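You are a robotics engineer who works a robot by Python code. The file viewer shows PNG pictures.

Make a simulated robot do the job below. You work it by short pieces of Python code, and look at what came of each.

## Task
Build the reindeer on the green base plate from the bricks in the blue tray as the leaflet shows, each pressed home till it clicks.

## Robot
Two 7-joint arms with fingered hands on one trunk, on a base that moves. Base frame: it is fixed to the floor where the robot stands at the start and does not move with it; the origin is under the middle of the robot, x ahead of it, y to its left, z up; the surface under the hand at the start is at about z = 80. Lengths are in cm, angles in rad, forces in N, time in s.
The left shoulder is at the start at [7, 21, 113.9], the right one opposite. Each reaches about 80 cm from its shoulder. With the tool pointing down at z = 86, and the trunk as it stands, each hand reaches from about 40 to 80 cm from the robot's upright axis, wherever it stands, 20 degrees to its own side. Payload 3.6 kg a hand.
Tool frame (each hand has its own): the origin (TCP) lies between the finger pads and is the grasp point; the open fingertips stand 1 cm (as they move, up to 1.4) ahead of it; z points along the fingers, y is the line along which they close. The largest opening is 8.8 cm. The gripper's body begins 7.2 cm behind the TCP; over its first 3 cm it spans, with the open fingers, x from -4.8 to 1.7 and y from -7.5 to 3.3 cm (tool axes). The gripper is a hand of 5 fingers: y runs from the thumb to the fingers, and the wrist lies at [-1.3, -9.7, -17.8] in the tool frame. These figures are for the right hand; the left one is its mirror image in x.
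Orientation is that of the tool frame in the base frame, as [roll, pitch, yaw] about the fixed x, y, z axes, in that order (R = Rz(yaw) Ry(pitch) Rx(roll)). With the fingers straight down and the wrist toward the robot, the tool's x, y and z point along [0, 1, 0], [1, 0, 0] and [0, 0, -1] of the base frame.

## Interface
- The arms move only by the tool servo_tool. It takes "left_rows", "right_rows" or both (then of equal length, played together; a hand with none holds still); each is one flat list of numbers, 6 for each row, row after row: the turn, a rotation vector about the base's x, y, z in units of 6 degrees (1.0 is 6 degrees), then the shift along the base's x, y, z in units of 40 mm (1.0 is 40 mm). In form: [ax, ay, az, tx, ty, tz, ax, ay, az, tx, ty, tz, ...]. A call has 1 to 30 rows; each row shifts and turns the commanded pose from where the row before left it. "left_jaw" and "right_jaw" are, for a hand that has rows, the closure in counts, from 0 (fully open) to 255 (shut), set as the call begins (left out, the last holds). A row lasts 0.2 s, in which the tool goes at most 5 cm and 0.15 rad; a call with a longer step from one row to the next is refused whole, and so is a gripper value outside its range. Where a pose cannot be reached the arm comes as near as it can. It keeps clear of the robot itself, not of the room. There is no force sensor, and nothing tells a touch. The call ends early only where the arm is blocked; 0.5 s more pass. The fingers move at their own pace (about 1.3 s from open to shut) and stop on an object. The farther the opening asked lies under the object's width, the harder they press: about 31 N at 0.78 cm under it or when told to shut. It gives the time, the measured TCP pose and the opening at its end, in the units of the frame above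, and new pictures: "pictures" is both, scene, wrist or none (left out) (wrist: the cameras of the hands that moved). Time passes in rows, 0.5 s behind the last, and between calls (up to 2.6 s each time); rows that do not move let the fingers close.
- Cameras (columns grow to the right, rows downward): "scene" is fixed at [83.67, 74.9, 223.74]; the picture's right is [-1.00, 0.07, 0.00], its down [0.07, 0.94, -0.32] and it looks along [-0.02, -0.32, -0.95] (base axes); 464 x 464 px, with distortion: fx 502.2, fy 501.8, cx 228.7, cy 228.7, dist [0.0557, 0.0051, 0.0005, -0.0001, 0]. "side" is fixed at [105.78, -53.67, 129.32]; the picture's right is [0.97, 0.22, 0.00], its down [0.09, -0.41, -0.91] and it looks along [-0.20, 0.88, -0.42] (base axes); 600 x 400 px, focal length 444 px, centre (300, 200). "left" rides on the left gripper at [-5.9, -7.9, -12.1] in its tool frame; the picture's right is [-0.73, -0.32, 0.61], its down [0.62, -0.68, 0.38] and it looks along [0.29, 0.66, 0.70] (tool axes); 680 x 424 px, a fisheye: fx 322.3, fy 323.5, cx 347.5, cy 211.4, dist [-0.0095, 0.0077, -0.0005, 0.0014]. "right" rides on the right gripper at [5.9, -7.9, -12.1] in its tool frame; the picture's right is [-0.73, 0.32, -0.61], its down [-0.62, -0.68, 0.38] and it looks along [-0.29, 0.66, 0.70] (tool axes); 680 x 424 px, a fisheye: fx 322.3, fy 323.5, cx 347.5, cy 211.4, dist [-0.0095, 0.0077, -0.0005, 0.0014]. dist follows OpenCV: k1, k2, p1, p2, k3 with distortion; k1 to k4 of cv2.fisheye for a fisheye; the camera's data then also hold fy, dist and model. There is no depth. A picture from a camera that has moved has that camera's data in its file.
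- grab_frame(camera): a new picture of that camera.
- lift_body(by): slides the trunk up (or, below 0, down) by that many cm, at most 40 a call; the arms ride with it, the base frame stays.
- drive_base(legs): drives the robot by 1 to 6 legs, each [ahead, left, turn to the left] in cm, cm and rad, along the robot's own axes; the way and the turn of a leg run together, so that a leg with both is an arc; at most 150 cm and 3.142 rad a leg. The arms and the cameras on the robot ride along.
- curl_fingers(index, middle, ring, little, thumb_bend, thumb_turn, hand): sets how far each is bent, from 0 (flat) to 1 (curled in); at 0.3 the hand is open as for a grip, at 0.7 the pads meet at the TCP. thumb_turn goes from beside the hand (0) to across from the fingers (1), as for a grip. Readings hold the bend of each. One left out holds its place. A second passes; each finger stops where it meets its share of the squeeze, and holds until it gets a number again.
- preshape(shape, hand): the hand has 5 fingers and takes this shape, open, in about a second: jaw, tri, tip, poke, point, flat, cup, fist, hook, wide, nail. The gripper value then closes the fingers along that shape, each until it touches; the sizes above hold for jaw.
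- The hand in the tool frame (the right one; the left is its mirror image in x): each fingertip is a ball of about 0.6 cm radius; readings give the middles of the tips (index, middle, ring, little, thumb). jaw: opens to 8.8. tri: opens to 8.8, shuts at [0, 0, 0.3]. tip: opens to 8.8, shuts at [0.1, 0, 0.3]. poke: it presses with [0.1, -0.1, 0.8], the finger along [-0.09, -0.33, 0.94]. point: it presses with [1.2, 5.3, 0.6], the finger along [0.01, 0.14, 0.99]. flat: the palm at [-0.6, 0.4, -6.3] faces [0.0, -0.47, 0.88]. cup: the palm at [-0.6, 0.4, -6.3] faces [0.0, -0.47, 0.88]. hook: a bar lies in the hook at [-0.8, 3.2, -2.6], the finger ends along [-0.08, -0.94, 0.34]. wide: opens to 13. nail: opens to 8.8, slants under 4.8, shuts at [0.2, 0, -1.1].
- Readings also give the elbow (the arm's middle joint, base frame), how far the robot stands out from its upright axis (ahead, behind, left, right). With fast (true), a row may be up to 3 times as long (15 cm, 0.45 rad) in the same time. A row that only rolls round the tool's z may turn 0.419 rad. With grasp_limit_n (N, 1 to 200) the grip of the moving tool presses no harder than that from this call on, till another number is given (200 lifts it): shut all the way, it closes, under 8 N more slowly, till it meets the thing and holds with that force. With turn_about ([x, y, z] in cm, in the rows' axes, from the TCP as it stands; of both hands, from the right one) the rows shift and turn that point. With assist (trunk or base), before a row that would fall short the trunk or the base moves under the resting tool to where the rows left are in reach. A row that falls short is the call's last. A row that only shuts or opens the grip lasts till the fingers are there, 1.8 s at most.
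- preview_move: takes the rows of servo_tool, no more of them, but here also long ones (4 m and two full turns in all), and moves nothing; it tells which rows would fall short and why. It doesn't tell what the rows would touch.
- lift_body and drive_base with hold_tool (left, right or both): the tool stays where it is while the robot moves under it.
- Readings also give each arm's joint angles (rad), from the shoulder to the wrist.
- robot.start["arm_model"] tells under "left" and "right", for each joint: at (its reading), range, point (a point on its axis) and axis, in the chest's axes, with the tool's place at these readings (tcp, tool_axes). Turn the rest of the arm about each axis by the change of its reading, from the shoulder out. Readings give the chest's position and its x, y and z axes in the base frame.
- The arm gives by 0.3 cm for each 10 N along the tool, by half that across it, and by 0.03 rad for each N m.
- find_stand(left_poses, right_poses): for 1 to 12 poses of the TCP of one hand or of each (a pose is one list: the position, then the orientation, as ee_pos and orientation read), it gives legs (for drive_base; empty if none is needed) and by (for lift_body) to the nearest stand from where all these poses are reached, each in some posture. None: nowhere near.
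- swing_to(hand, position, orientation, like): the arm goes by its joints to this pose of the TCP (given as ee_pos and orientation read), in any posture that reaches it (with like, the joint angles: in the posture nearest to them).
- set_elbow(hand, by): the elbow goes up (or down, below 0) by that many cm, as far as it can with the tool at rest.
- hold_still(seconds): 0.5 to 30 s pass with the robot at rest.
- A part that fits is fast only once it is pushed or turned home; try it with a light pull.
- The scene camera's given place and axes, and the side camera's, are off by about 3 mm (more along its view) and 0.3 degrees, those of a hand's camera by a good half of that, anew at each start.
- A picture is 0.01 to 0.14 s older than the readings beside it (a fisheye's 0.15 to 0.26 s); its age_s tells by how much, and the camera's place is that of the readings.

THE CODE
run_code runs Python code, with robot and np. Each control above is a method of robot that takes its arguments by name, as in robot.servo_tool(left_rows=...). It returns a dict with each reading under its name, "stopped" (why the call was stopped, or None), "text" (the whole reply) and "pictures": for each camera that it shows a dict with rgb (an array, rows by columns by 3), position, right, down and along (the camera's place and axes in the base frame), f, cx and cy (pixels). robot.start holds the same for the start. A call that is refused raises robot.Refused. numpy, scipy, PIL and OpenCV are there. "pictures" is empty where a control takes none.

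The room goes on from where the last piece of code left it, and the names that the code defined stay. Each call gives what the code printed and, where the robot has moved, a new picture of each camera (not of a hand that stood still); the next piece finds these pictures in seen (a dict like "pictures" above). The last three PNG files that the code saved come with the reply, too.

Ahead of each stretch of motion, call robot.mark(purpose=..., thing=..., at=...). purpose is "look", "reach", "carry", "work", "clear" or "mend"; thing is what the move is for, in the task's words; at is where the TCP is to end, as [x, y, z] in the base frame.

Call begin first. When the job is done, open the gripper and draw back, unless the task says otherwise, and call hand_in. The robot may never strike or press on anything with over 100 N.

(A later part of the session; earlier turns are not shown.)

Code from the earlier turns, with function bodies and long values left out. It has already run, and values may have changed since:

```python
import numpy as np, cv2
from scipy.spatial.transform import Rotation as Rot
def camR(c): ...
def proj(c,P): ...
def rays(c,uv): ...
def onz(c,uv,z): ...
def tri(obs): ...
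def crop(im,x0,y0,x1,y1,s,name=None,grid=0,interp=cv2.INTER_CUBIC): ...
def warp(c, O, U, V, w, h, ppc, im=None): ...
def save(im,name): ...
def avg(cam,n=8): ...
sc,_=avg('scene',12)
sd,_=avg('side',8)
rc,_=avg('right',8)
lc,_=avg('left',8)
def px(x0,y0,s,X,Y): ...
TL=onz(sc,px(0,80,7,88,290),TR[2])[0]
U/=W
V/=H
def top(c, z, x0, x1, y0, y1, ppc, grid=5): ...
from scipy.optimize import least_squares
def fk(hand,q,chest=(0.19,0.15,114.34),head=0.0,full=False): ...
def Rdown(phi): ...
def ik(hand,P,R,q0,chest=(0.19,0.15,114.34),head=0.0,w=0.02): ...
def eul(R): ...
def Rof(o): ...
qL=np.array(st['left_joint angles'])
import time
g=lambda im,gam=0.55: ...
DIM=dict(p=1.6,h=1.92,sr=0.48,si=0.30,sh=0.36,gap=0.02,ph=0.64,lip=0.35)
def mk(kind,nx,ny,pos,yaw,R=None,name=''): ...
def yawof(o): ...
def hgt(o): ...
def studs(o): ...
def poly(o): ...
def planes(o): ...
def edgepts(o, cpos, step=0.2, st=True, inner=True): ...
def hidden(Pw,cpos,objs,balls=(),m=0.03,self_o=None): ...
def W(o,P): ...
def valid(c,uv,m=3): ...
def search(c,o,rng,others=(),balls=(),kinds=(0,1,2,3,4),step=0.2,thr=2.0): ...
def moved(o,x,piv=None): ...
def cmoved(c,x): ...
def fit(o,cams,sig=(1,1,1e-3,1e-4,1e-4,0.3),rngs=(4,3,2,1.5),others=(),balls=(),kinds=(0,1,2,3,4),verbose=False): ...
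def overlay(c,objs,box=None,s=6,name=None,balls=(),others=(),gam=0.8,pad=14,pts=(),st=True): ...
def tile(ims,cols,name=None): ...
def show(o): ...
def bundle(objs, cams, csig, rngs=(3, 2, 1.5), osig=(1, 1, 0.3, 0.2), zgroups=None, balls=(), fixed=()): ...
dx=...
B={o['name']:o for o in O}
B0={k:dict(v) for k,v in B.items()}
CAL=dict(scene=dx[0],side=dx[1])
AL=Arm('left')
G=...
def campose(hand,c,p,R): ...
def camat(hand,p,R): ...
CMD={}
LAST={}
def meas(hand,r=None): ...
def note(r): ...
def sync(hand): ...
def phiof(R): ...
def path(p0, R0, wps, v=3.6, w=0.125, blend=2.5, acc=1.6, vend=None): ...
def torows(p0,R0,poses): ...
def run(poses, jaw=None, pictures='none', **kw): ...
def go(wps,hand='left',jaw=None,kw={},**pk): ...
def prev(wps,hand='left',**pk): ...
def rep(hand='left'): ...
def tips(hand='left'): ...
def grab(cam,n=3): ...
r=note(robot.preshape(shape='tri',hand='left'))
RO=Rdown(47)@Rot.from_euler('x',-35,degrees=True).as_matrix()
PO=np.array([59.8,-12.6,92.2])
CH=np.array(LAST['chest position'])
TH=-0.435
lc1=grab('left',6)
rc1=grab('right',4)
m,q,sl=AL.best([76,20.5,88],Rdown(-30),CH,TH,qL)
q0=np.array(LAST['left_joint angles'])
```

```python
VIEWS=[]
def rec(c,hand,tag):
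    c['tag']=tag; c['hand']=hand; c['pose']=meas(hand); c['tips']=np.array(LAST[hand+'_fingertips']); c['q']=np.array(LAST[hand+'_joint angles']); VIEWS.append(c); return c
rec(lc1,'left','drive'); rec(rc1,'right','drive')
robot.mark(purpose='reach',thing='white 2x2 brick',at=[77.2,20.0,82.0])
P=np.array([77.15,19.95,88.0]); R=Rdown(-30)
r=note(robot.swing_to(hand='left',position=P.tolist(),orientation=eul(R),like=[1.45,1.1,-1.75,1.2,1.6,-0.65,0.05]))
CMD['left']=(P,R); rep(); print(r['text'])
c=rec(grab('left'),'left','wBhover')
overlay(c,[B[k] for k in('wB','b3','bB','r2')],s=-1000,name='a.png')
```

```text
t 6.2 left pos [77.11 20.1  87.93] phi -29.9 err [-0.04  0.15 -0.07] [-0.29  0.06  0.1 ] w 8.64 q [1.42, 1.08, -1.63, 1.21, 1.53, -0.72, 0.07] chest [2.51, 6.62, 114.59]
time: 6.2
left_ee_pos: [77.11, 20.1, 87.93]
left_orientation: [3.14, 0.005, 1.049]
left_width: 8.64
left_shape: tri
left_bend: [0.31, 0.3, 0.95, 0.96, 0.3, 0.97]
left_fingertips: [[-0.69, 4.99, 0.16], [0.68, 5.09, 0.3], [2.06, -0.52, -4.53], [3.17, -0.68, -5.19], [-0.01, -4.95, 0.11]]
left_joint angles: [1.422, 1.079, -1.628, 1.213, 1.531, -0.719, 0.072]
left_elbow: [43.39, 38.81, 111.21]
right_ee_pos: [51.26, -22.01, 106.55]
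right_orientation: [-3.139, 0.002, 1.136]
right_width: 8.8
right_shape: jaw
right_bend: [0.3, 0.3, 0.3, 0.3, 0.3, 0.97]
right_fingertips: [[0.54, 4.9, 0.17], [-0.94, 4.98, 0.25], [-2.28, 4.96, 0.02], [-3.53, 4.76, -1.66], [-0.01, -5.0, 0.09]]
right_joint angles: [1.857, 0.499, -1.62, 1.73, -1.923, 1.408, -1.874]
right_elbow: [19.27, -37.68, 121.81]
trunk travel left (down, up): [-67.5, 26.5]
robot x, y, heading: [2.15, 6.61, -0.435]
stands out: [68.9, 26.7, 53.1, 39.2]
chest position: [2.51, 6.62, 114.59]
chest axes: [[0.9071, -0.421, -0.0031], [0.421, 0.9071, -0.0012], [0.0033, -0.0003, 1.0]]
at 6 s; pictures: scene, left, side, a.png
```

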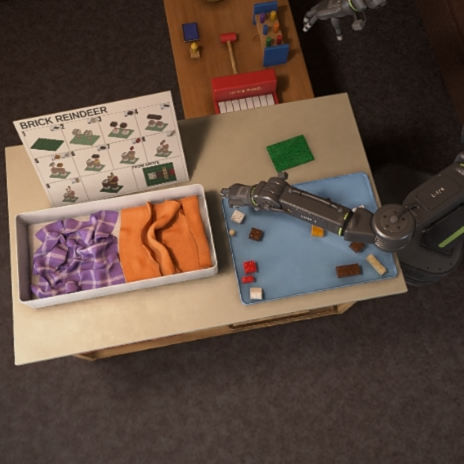

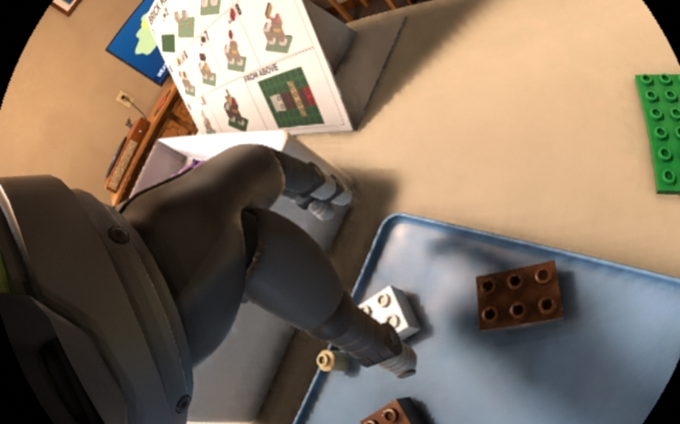

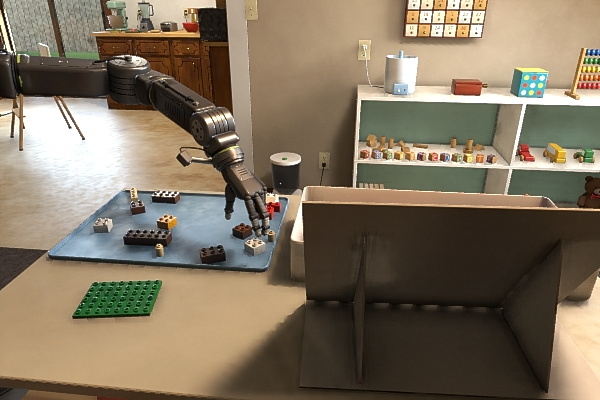

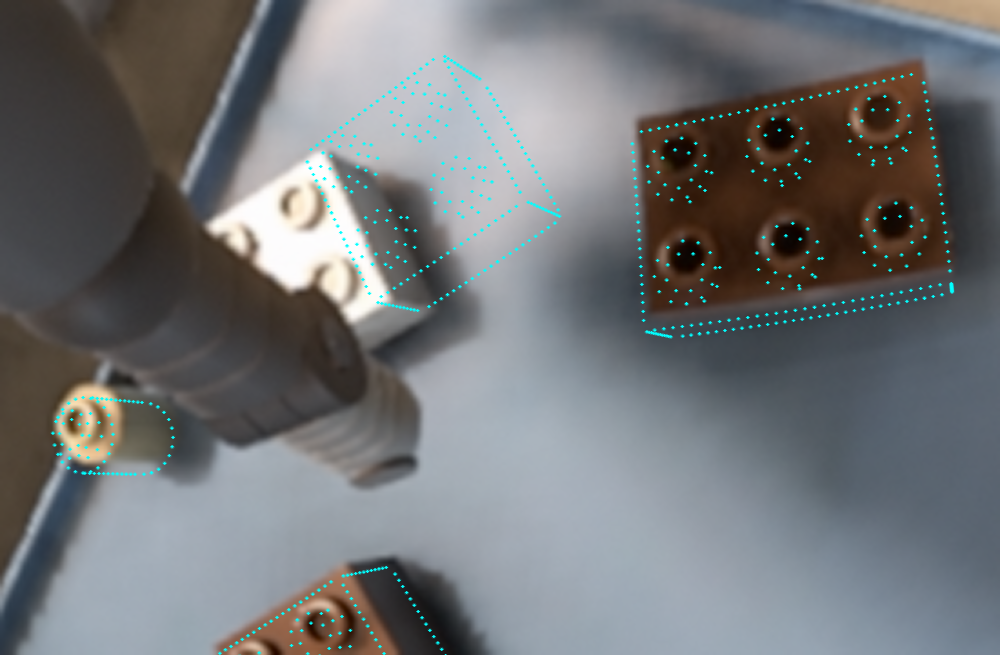

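```python
sc2=cmoved(grab('scene'),CAL['scene']); sd2=cmoved(grab('side'),CAL['side']); sc2['kinds']=sd2['kinds']=(0,3)
print(tri([(sc2,(237.5,215.5)),(sd2,(254.5,243.5))]))
B['wB']['t']=np.array([78.0,22.6,80.02])
B['wB']=fit(B['wB'],[sc2,sd2],rngs=(4,3,2,1.5)); print(show(B['wB']))
overlay(sd2,[B[k] for k in B],(80,175,300,275),6,'a.png',st=False)
crop(c,460,245,580,345,9,'b.png',10)
save(warp(c,TL,U,V,41.67,29.95,36),'c.png')
```

```text
(array([78.43567998, 22.51579899, 81.8451846 ]), [0.11, 0.11])
wB t=[78.456, 22.644, 80.02] rpy=[0.0, 0.0, -31.02] [(110, 0.22), (103, 0.14)]
at 6 s; pictures: a.png, b.png, c.png
```

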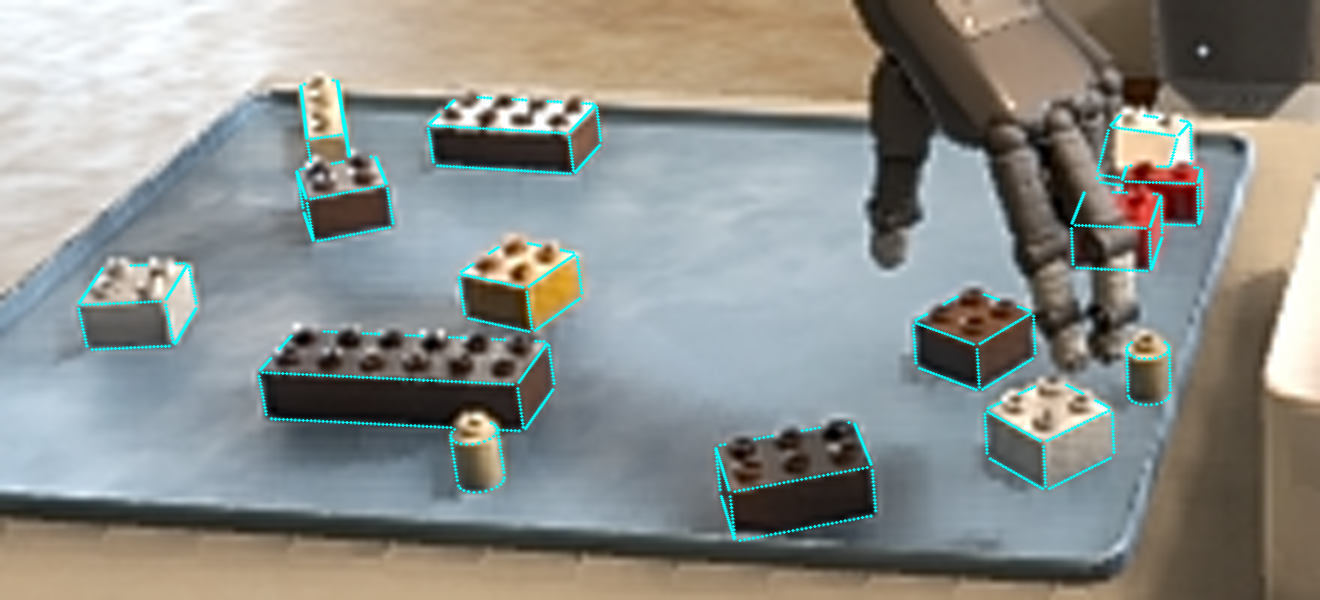

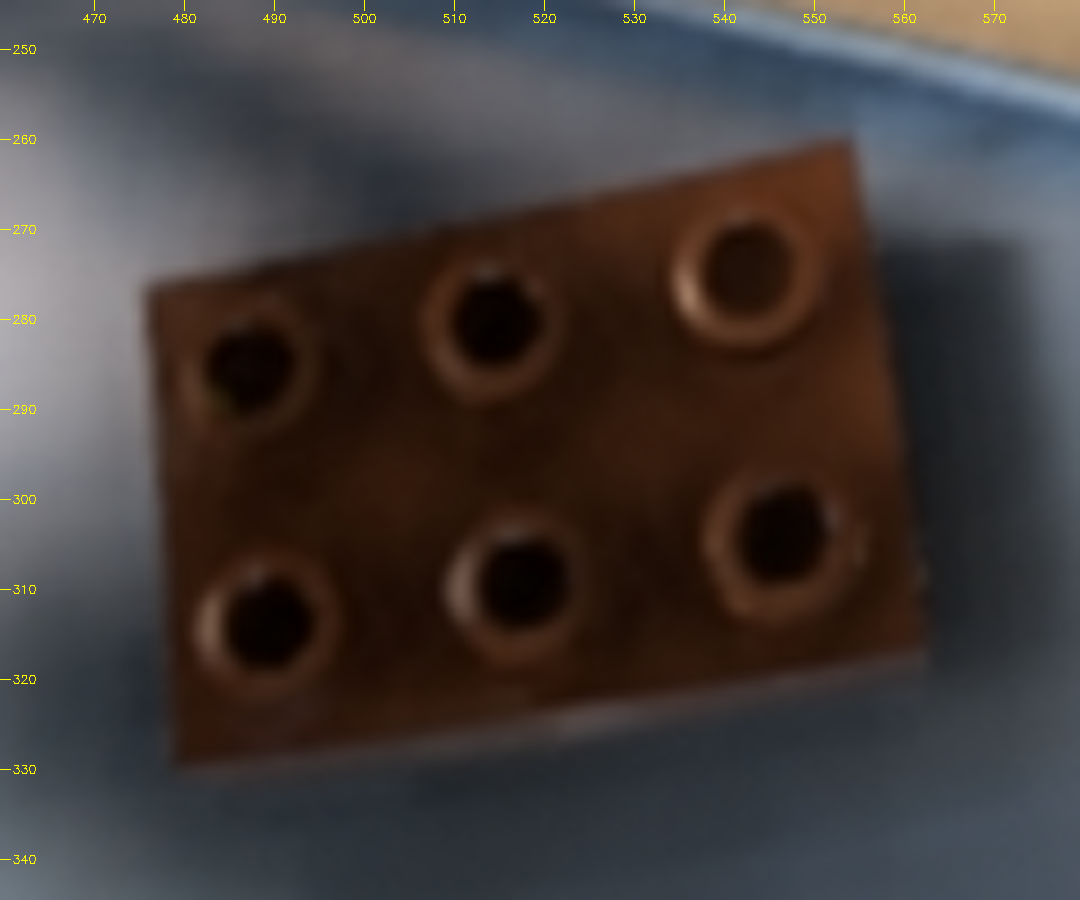

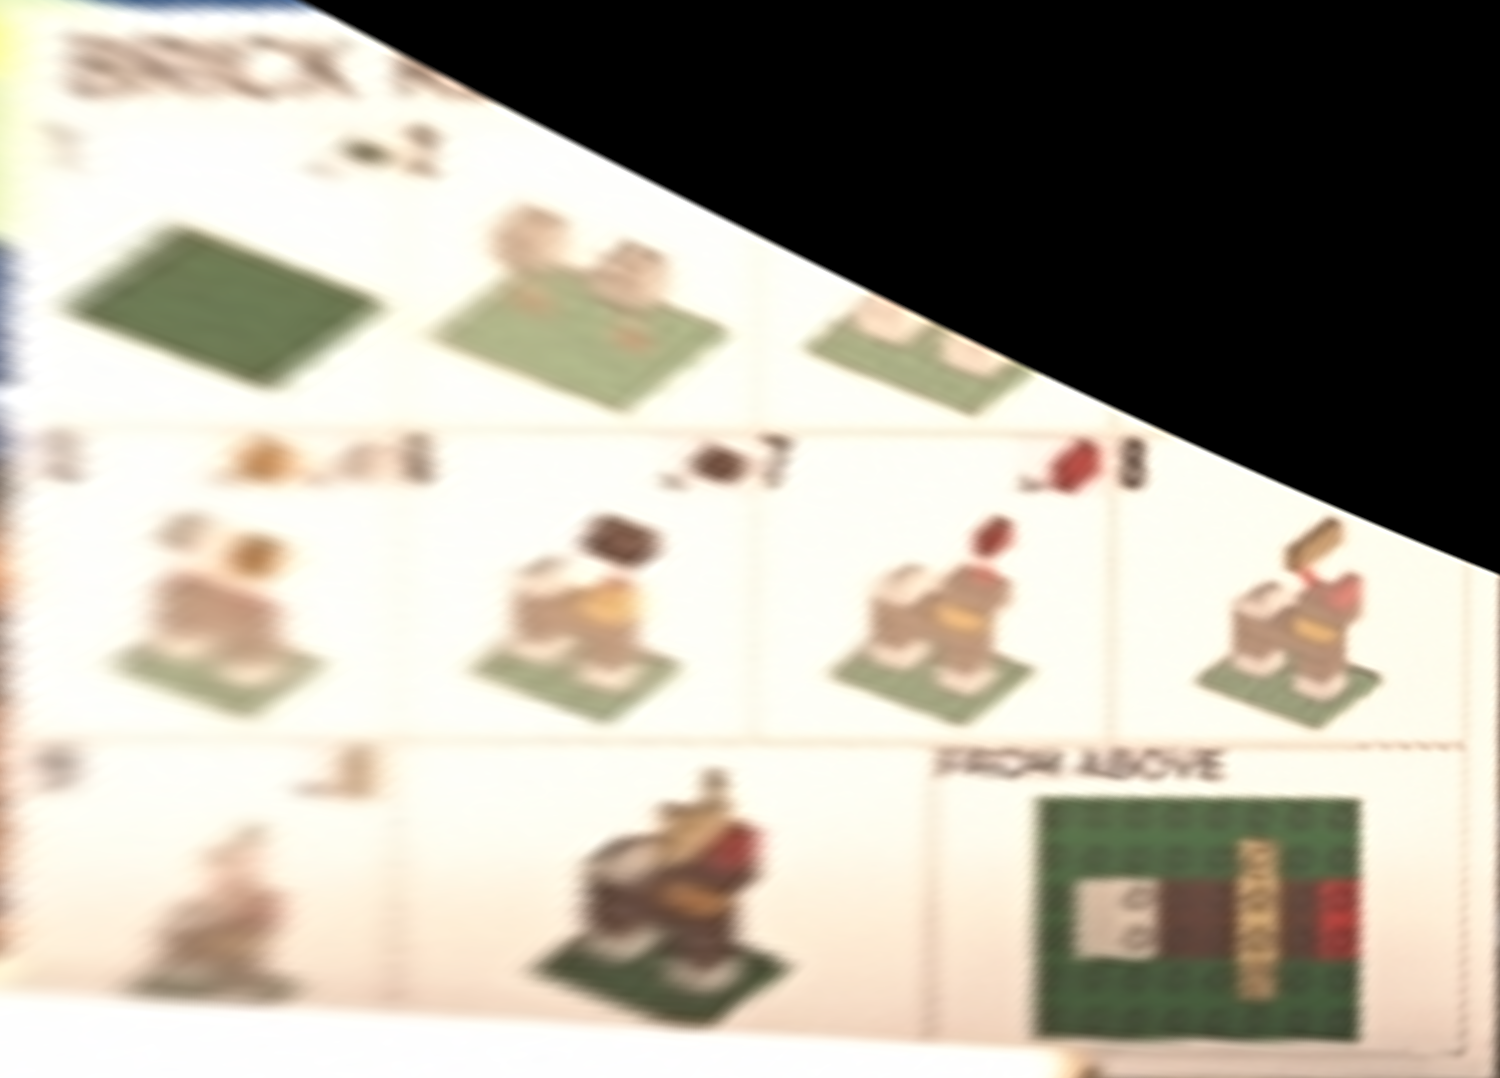

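```python
lib6=r'''
def handmask(c,poly_):
    m=np.zeros(c['rgb'].shape[:2],np.uint8); cv2.fillPoly(m,[np.array(poly_,np.int32)],1); c['mask']=m>0; return c
OPENL=[(0,170),(115,195),(230,138),(285,143),(358,185),(355,210),(320,225),(300,228),(355,290),(400,322),(422,352),(420,382),(355,372),(240,305),(215,360),(195,424),(0,424)]
def mounted(c,m):
    # m: mount error in the camera's own axes
    Rc=camR(c).T; return cmoved(c,np.r_[Rc@m[:3],Rc@m[3:]])
def bundle2(objs,views,rngs=(3,2,1.5),m0=None,vs=(0.07,0.003),zg=None,osig=(0.5,0.5,0.3,0.1)):
    # views: (cam, name, [object indices]) ; name in left,right,scene,side
    no=len(objs); nm=['left','right','scene','side']; ms={'left':(0.2,0.004),'right':(0.2,0.004),'scene':(0.35,0.005),'side':(0.35,0.005)}
    hv=[i for i,v in enumerate(views) if v[1] in('left','right')]
    sg=np.r_[np.tile(osig,no),np.concatenate([[ms[k][0]]*3+[ms[k][1]]*3 for k in nm]),np.tile([vs[0]]*3+[vs[1]]*3,len(hv))]; x=np.zeros(len(sg))
    if m0: x[4*no:4*no+24]=np.concatenate([m0[k] for k in nm])
    def build(x):
        O=[moved(o,np.array([x[4*i],x[4*i+1],x[4*zg[i]+2],0,0,x[4*i+3]])) for i,o in enumerate(objs)]; C=[]
        for j,(c,k,ids) in enumerate(views):
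            a=4*no+6*nm.index(k); d=mounted(c,x[a:a+6])
            if j in hv: a=4*no+24+6*hv.index(j); d=cmoved(d,x[a:a+6])
            C.append(d)
        return O,C
    for rng in rngs:
        O,C=build(x); M=[[search(c,O[i],rng,[O[a] for a in v[2] if a!=i and np.linalg.norm(O[a]['t']-O[i]['t'])<12],(),c.get('kinds',(0,1,2,3)),step=0.3) for i in v[2]] for c,v in zip(C,views)]
        for c,v in zip(C,views):
            if '_f' in c: v[0]['_f']=c['_f']
        cat=[[np.concatenate([a[k] for a in m]) for k in (1,2,3)] for m in M]
        def f(z):
            O,C=build(z*sg); r=[]
            for c,m,v,(uv,n,w) in zip(C,M,views,cat):
                Pw=np.concatenate([W(O[i],a[0]) for i,a in zip(v[2],m) if len(a[0])])
                e=((proj(c,Pw)-uv)*n).sum(1); s=rng*0.3; r.append(np.sign(e)*s*np.sqrt(np.log1p((e/s)**2))*np.sqrt(w))
            return np.concatenate(r+[z*1.0])
        x=least_squares(f,x/sg,method='lm',max_nfev=8*len(x)).x*sg
    O,C=build(x); return O,C,{k:x[4*no+6*i:4*no+6*i+6] for i,k in enumerate(nm)},x[4*no+24:].reshape(-1,6)
'''
open('lib6.py','w').write(lib6); exec(lib6)
names=list(B0); objs=[B0[k] for k in names]+[B['wB']]; al=list(range(len(names))); iw=names.index('wB'); al2=[i for i in al if i!=iw]+[len(names)]
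for v in (lc,lc1,c): handmask(v,OPENL); v['kinds']=(0,3,2)
rc['kinds']=rc1['kinds']=(0,3,2)
sc2r=grab('scene'); sd2r=grab('side'); sc2r['kinds']=sd2r['kinds']=(0,3)
ix=lambda *k:[names.index(a) for a in k]
views=[(sc,'scene',al),(sd,'side',al),(lc,'left',al),(rc,'right',al),(lc1,'left',al),(rc1,'right',[0]),(c,'left',ix('b3','bB','r2','plate')+[len(names)]),(sc2r,'scene',[len(names)]),(sd2r,'side',[len(names)])]
def inaxes(c,d): Rc=camR(c); return np.r_[Rc@d[:3],Rc@d[3:]]
m0=dict(scene=inaxes(sc,dx[0]),side=inaxes(sd,dx[1]),left=inaxes(lc,dx[2]),right=inaxes(rc,dx[3]))
t0=time.time()
O,C,MNT,vn=bundle2(objs,views,rngs=(5,3.5,2,1.5),m0=m0,zg=[0]+[1]*len(names))
print(time.time()-t0); print({k:v.round(4) for k,v in MNT.items()}); print(vn.round(4))
for o in O: print(show(o))
overlay(C[6],[O[i] for i in views[6][2][:3]+[len(names)]],s=-1100,name='a.png')
overlay(C[4],O[:-1],(280,130,620,424),s=3.6,name='b.png')
```

```text
27.366499662399292
{'left': array([-0.1994,  0.2238, -0.1805, -0.0027,  0.0057, -0.0013]), 'right': array([-0.0703,  0.0218,  0.1472, -0.0005, -0.0005,  0.0028]), 'scene': array([-0.2822,  0.2458, -0.2605,  0.0012, -0.0045,  0.0022]), 'side': array([ 0.1088,  0.2339, -0.4352, -0.0003, -0.0003, -0.0017])}
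[[-0.0656  0.015   0.0448  0.0002  0.0024 -0.0001]
 [-0.0176 -0.0145  0.0008  0.0013  0.0008  0.0005]
 [ 0.001   0.001   0.0063 -0.0005  0.0018  0.0015]
 [ 0.0283  0.0021 -0.0196 -0.0005 -0.0007 -0.0017]
 [ 0.0405 -0.0096 -0.0315 -0.0016 -0.0003 -0.0012]]
plate t=[59.995, 1.764, 79.542] rpy=[0.0, 0.0, 16.47] 
wA t=[41.428, 23.738, 79.937] rpy=[0.0, 0.0, 18.1] 
wB t=[77.166, 19.969, 79.937] rpy=[0.0, 0.0, -30.04] 
bA t=[43.911, 34.053, 79.937] rpy=[0.0, 0.0, -50.52] 
bB t=[73.546, 28.535, 79.937] rpy=[0.0, 0.0, -21.99] 
b6 t=[54.51, 20.913, 79.937] rpy=[0.0, 0.0, 8.0] 
or t=[54.873, 28.618, 79.937] rpy=[0.0, 0.0, -9.04] 
sl t=[74.928, 46.173, 79.937] rpy=[0.0, 0.0, 84.91] 
b3 t=[70.992, 17.679, 79.937] rpy=[0.0, 0.0, 33.14] 
red t=[76.958, 42.128, 79.937] rpy=[0.0, 0.0, 9.78] 
red4 t=[76.089, 38.524, 79.937] rpy=[0.0, 0.0, 7.44] 
b4 t=[47.649, 41.524, 79.937] rpy=[0.0, 0.0, 5.45] 
tan t=[39.248, 40.172, 79.937] rpy=[0.0, 0.0, -55.41] 
r1 t=[59.67, 16.628, 79.937] rpy=[0.0, 0.0, 2.55] 
r2 t=[80.563, 27.656, 79.937] rpy=[0.0, 0.0, -0.53] 
wB t=[78.451, 22.7, 79.935] rpy=[0.0, 0.0, -31.57] [(110, 0.22), (103, 0.14)]
at 6 s; pictures: a.png, b.png
```

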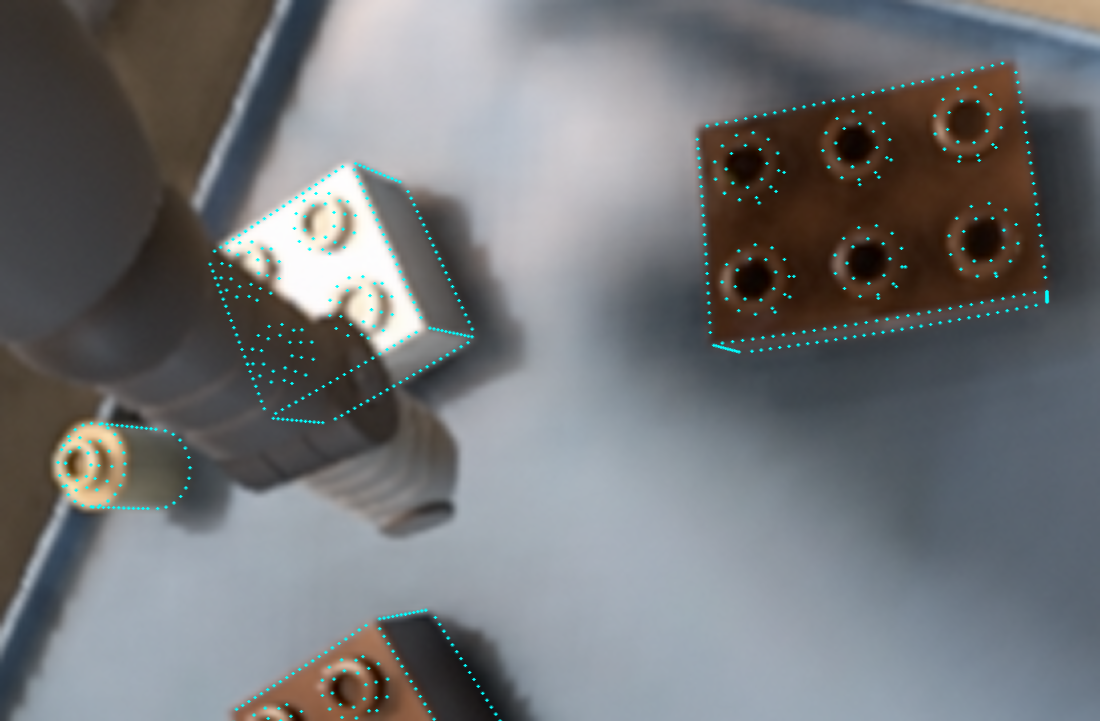

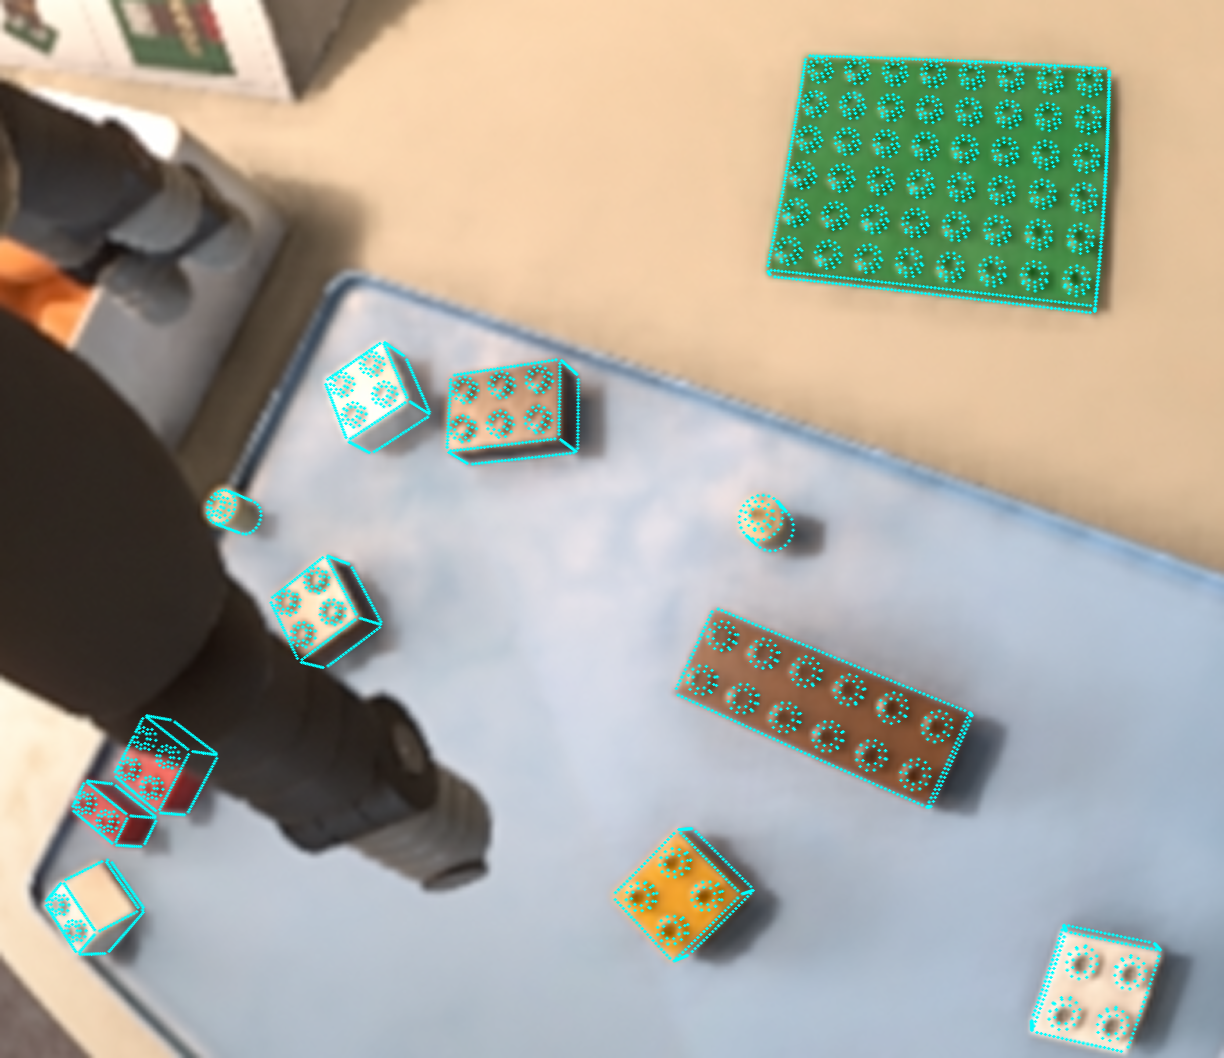

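```python
for k,o in zip(names,O): B[k]=o
B['wB']=O[-1]
def view(cam,tag='',n=3):
    c=grab(cam,n); c0=c; c=mounted(c,MNT[cam]); c['raw']=c0
    c['kinds']=(0,3,2) if cam in('left','right') else (0,3)
    if cam in('left','right'): rec(c,cam,tag)
    return c
def tilt(o): return np.degrees(Rot.from_matrix(o['R']).as_euler('xyz'))
o=B['wB']; R=Rdown(yawof(o)); P=np.r_[o['t'][:2],82.5]
print(prev([(P+[0,0,2.5],R),(P,R)]))
r=go([(P+[0,0,2.5],R),(P,R)],jaw=120,acc=0.9,blend=1.5); rep(); print(LAST['left_fingertips']); print(tips().round(2))
c=view('left','wBpre')
overlay(c,[B['wB']],s=-900,name='a.png',pts=tips()[[0,1,4]],pad=50)
```

```text
every row is in reach
left fingertips at the last pose, as now bent (base frame): [[82.3, 19.5, 82.3], [83.1, 20.7, 82.2], [79.0, 24.8, 87.1], [79.5, 25.7, 87.7], [74.2, 25.3, 82.4]]
t 7.9 left pos [78.29 22.56 82.4 ] phi -31.6 err [-0.16 -0.14 -0.1 ] [0.09 0.25 0.01] w 4.61 q [1.27, 1.01, -1.56, 1.0, 1.71, -0.64, -0.22] chest [2.53, 6.62, 114.59]
[[-0.74, 2.88, 0.39], [0.69, 2.88, 0.27], [2.06, -0.52, -4.53], [3.02, -0.65, -5.08], [0.04, -2.99, 0.27]]
[[80.36 20.42 82.  ]
 [81.1  21.64 82.12]
 [78.95 24.58 86.93]
 [79.34 25.47 87.48]
 [75.76 24.16 82.14]]
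at 8 s; pictures: scene, left, side, a.png
```

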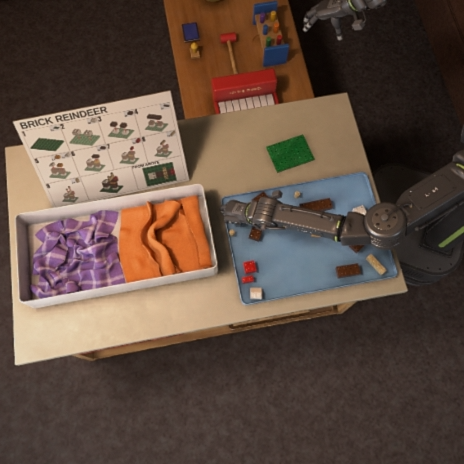

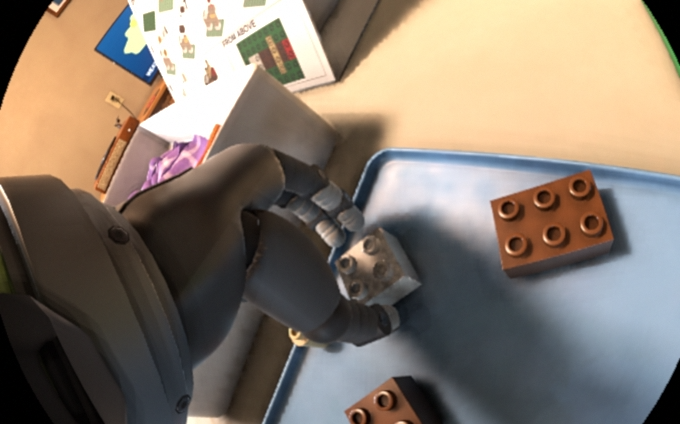

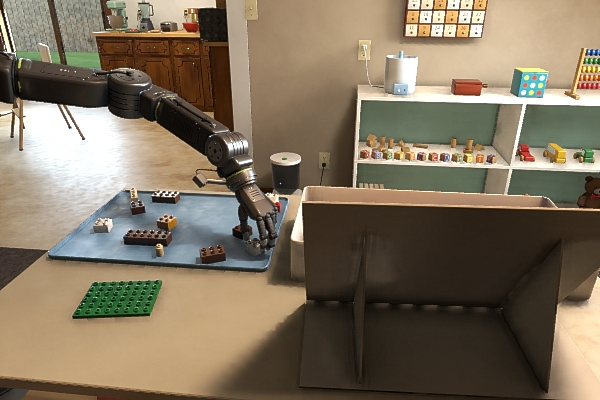

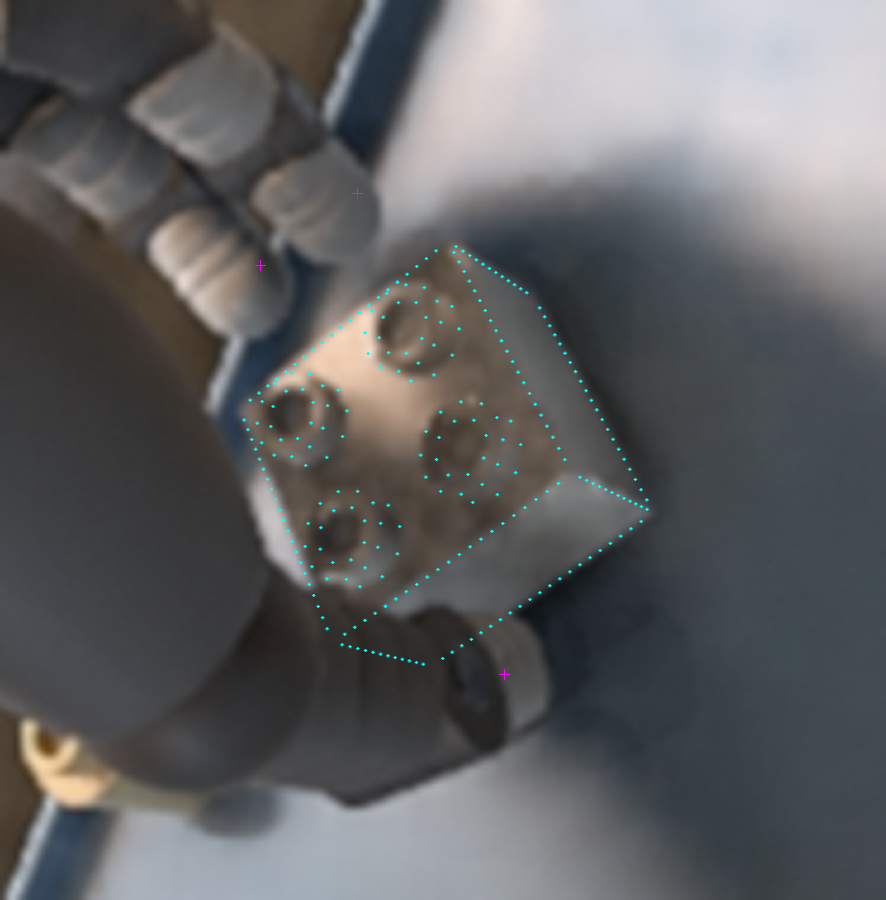

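```python
DIM['sh']=0.45
def err(hand='left'):
    p,R=meas(hand); cp,cR=CMD[hand]; return p-cp, R@cR.T
e,_=err(); P=np.r_[B['wB']['t'][:2],81.5]-e*0.8
r=go([(P,None)],acc=0.6); rep()
def grip(j=255,hand='left',**kw): return run({hand:[CMD[hand]]},{hand:j},**kw)
r=grip(); rep(); print(LAST['left_fingertips'],LAST['left_bend']); print(tips().round(2))
c=view('left','wBgrip')
o=fit(B['wB'],[c],sig=(0.3,0.3,0.02,0.02,0.02,0.1)); print(show(o))
overlay(c,[o],s=-900,name='a.png',pts=tips()[[0,1,4]],pad=50)
```

```text
t 8.8 left pos [78.49 22.64 81.82] phi -31.6 err [-0.09 -0.17  0.24] [-0.02 -0.03 -0.04] w 4.64 q [1.25, 1.0, -1.55, 0.96, 1.73, -0.63, -0.25] chest [2.35, 6.5, 114.45]
t 10.6 left pos [78.59 22.77 81.5 ] phi -31.6 err [ 0.01 -0.04 -0.08] [ 0.06  0.21 -0.04] w 1.83 q [1.25, 0.99, -1.55, 0.96, 1.73, -0.63, -0.25] chest [2.59, 6.61, 114.42]
[[-0.8, 1.52, 0.33], [0.21, 1.67, 0.29], [2.05, -0.67, -5.22], [3.01, -0.67, -5.66], [0.35, -2.13, 0.21]] [0.62, 0.59, 1.0, 1.0, 0.6, 1.0]
[[79.46 21.29 81.17]
 [80.12 22.07 81.2 ]
 [79.11 24.86 86.72]
 [79.62 25.68 87.16]
 [76.96 24.18 81.3 ]]
wB t=[78.411, 22.637, 79.937] rpy=[-0.89, -0.4, -37.26] [(115, 0.57)]
at 11 s; pictures: scene, left, side, a.png
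```

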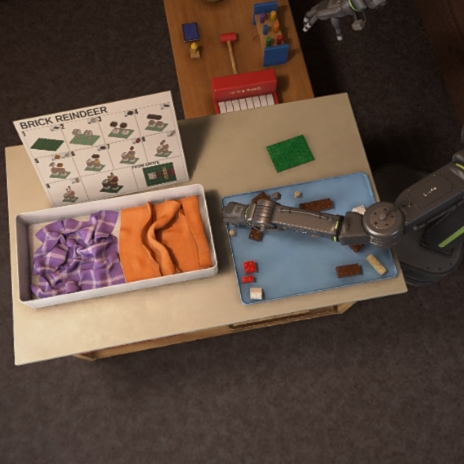

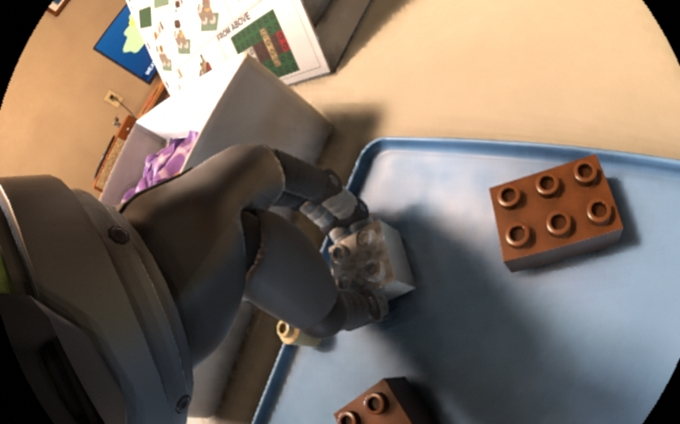

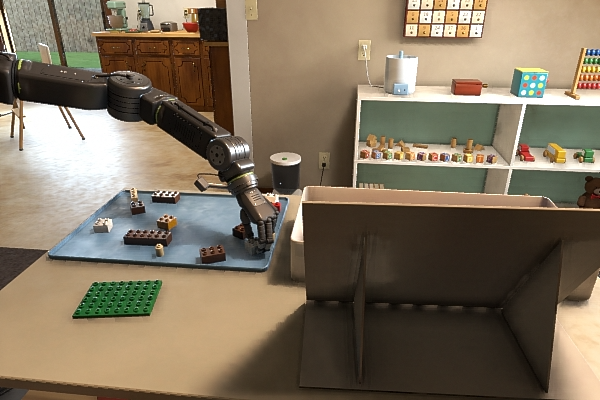

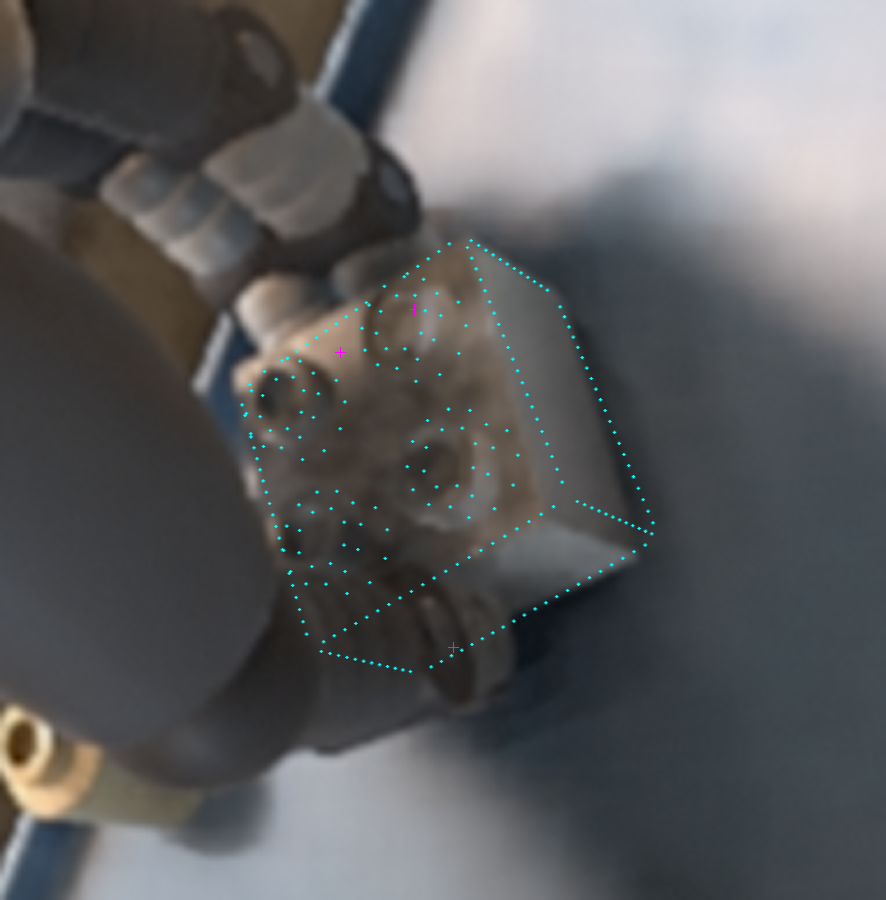

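```python
fr=[robot.grab_frame(camera='left') for _ in range(4)]
print([ (f['taken'] if not isinstance(f['taken'],dict) else None, f['pictures']['left']['age_s'], f['pictures']['left']['position']) for f in fr])
print([np.abs(fr[i]['pictures']['left']['rgb'].astype(float)-fr[3]['pictures']['left']['rgb']).mean() for i in range(3)])
c=view('left','wBgrip2')
o0=moved(B['wB'],np.array([0,0,0,0,0,-0.2]))
o=fit(o0,[c],sig=(0.3,0.3,0.05,0.05,0.05,0.1),rngs=(5,4,3,2,1.5)); print(show(o))
a=overlay(c,[o],box=(290,170,440,340),s=5,pts=tips()[[0,1,4]],gam=0.6); b=crop(g(c['rgb'],0.6),290,170,440,340,5)
tile([a,b],2,'a.png')
s_=view('side'); crop(g(s_['rgb'],0.6),215,195,295,270,10,'b.png')
```

```text
[('', 0.236, array([69.  , 21.97, 93.43])), ('', 0.236, array([69.  , 21.97, 93.43])), ('', 0.236, array([69.  , 21.97, 93.43])), ('', 0.236, array([69.  , 21.97, 93.43]))]
[np.float64(0.830514705882353), np.float64(2.13962726600074), np.float64(5.265929060303367)]
wB t=[78.544, 22.633, 79.953] rpy=[-2.04, -0.88, -43.7] [(124, 0.31)]
at 11 s; pictures: a.png, b.png
```

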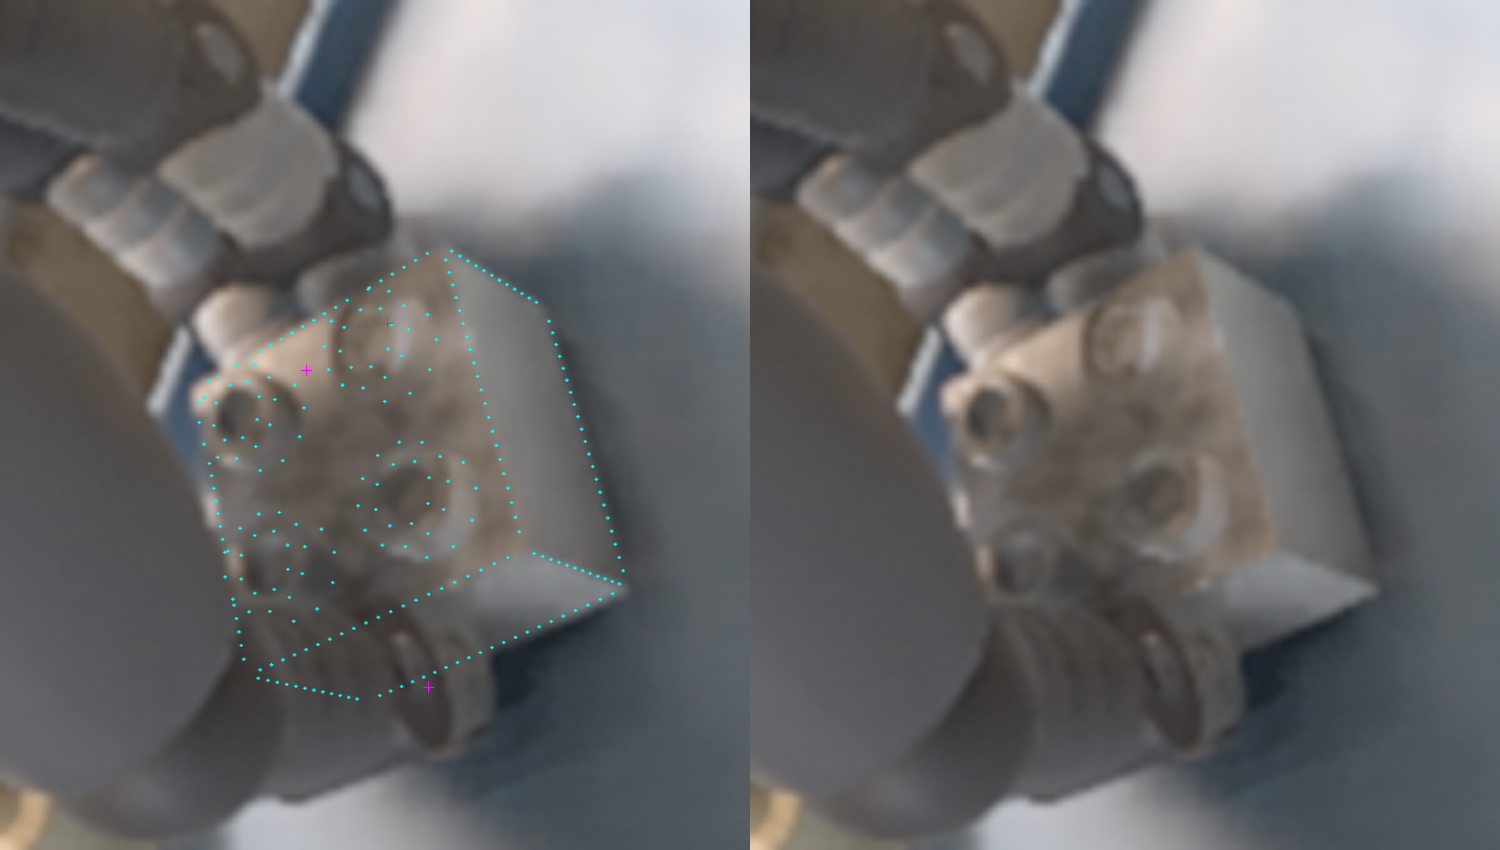

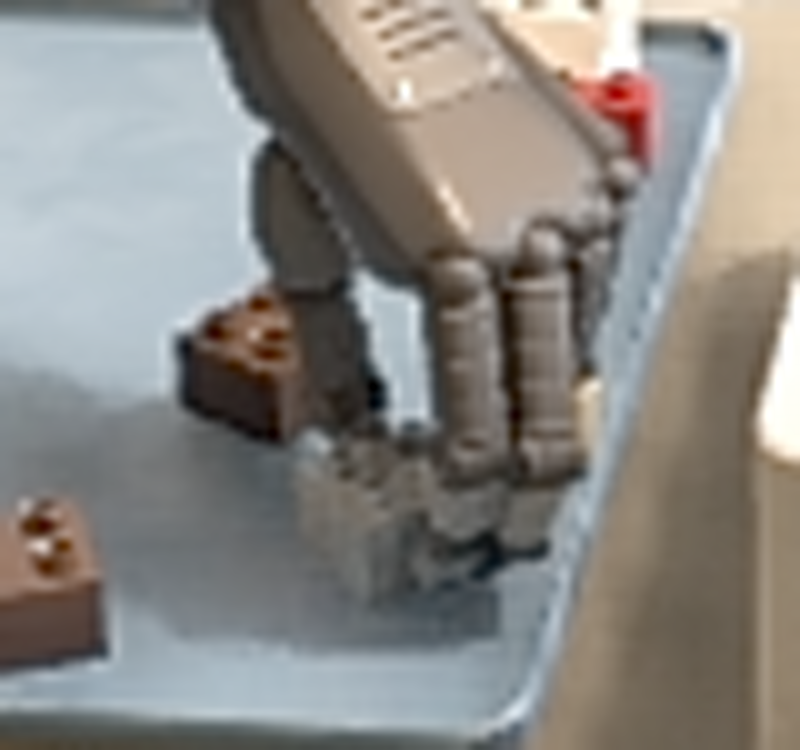

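```python
lib7=r'''
def inhand(o,pose=None):
    p,R=meas('left') if pose is None else pose
    return R.T@(o['t']-p), R.T@o['R']
def fromhand(o,ih,pose=None):
    p,R=meas('left') if pose is None else pose
    q=dict(o); q['t']=p+R@ih[0]; q['R']=R@ih[1]; return q
def slot(o,u,v,lev,yaw,pl=None):
    pl=B['plate'] if pl is None else pl
    q=dict(o); q['t']=W(pl,np.array([u,v,DIM['ph']+lev*DIM['h']])); q['R']=pl['R']@Rot.from_euler('z',yaw,degrees=True).as_matrix(); q.pop('info',None); return q
def handfor(tg,ih):
    R=tg['R']@ih[1].T; return tg['t']-R@ih[0],R
def sih(ih): return 'in hand t=%s rpy=%s'%(ih[0].round(3).tolist(),np.degrees(Rot.from_matrix(Rdown(0)@ih[1]).as_euler('xyz')).round(2).tolist())
'''
open('lib7.py','w').write(lib7); exec(lib7)
held=o; ih=inhand(o); print(sih(ih))
tg=slot(o,3.2,0,0,-90); P,R=handfor(tg,ih); print(P,phiof(R))
robot.mark(purpose='carry',thing='white 2x2 brick',at=P.tolist())
p0,R0=CMD['left']
pl_=path(p0,R0,[(p0+[0,0,5],R0),(P+[0,0,5],R),(P+[0,0,1.8],R)],acc=1.2)
pr_=path(*CMD['right'],[(PO,RO)])
print(len(pl_),len(pr_))
n=max(len(pl_),len(pr_))
print(robot.preview_move(left_rows=torows(p0,R0,pl_+[pl_[-1]]*(n-len(pl_))),right_rows=torows(*CMD['right'],pr_+[pr_[-1]]*(n-len(pr_))))['text'])
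```

```text
in hand t=[-0.139, 0.038, 1.547] rpy=[-1.95, -1.07, -12.09]
[63.12504408  2.72780644 81.73338121] -61.41278335130105
12 13
every row is in reach
left fingertips at the last pose, as now bent (base frame): [[63.1, 1.0, 83.2], [64.1, 1.3, 83.2], [64.5, 4.1, 88.8], [65.2, 4.6, 89.2], [62.5, 4.8, 83.4]]
right fingertips at the last pose, as now bent (base frame): [[62.1, -9.3, 94.7], [63.2, -10.1, 94.7], [64.1, -11.2, 94.9], [64.3, -12.9, 96.1], [56.9, -15.6, 89.1]]
at 11 s; pictures: scene, side
```

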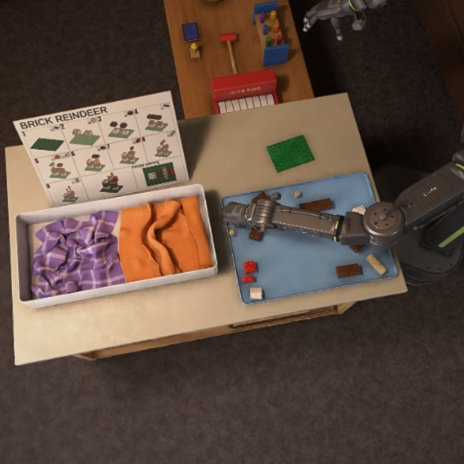

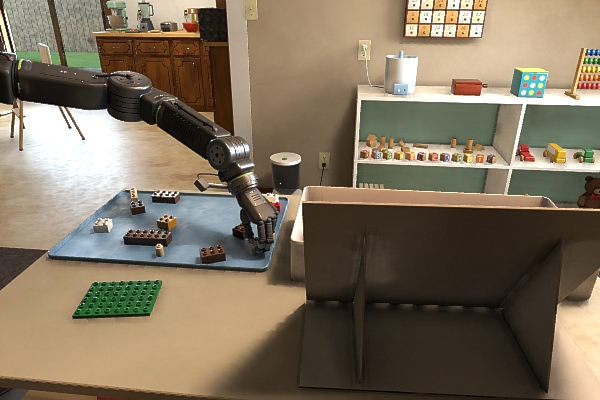

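```python
r=run({'left':pl_+[pl_[-1]]*(n+1-len(pl_)),'right':pr_}); rep(); rep('right'); print(LAST['left_fingertips'],LAST['left_bend'])
```

```text
t 15.0 left pos [62.85  2.91 83.65] phi -61.6 err [-0.28  0.18  0.12] [-0.18 -0.09 -0.15] w 1.15 q [1.37, 0.97, -1.69, 1.67, 1.29, -0.66, 0.15] chest [2.6, 6.57, 114.4]
t 15.0 right pos [ 59.59 -12.73  92.08] phi 46.8 err [-0.21 -0.13 -0.12] [0.14 0.34 0.05] w 8.76 q [1.73, 0.27, -2.33, 1.29, -2.17, -0.49, -2.33] chest [2.6, 6.57, 114.4]
[[-0.83, 1.75, 0.31], [0.84, 0.4, 0.02], [2.07, -0.38, -5.53], [3.11, -0.38, -5.88], [-0.22, -1.25, 0.17]] [0.58, 0.72, 1.0, 1.0, 0.61, 1.0]
at 15 s; pictures: scene, right, left, side
```

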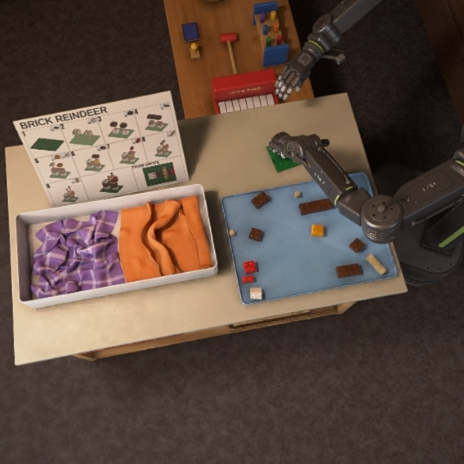

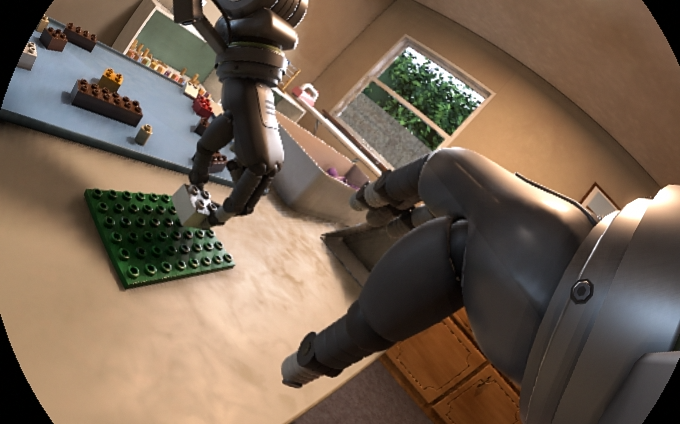

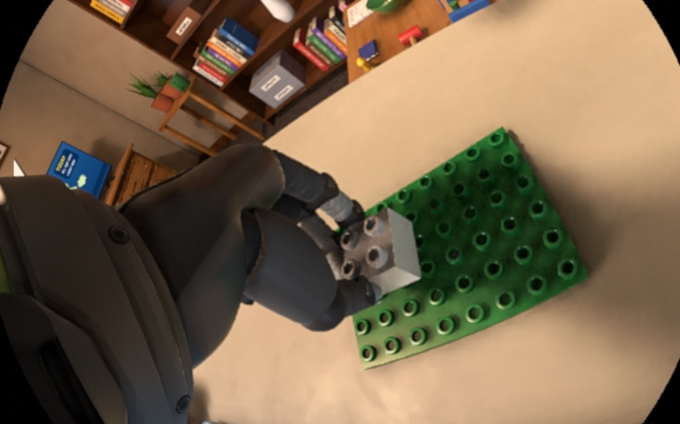

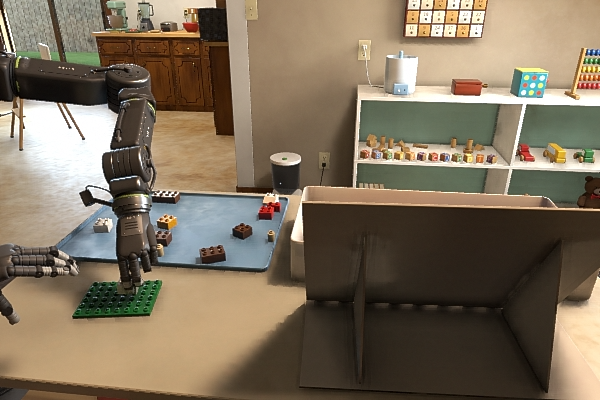

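```python
cl=view('left','h1'); cr=view('right','h1')
crop(g(cl['rgb'],0.7),280,170,450,340,6,'a.png',10); crop(g(cr['rgb'],0.7),150,130,290,270,7,'b.png',10)
```

```text
at 15 s; pictures: a.png, b.png
```

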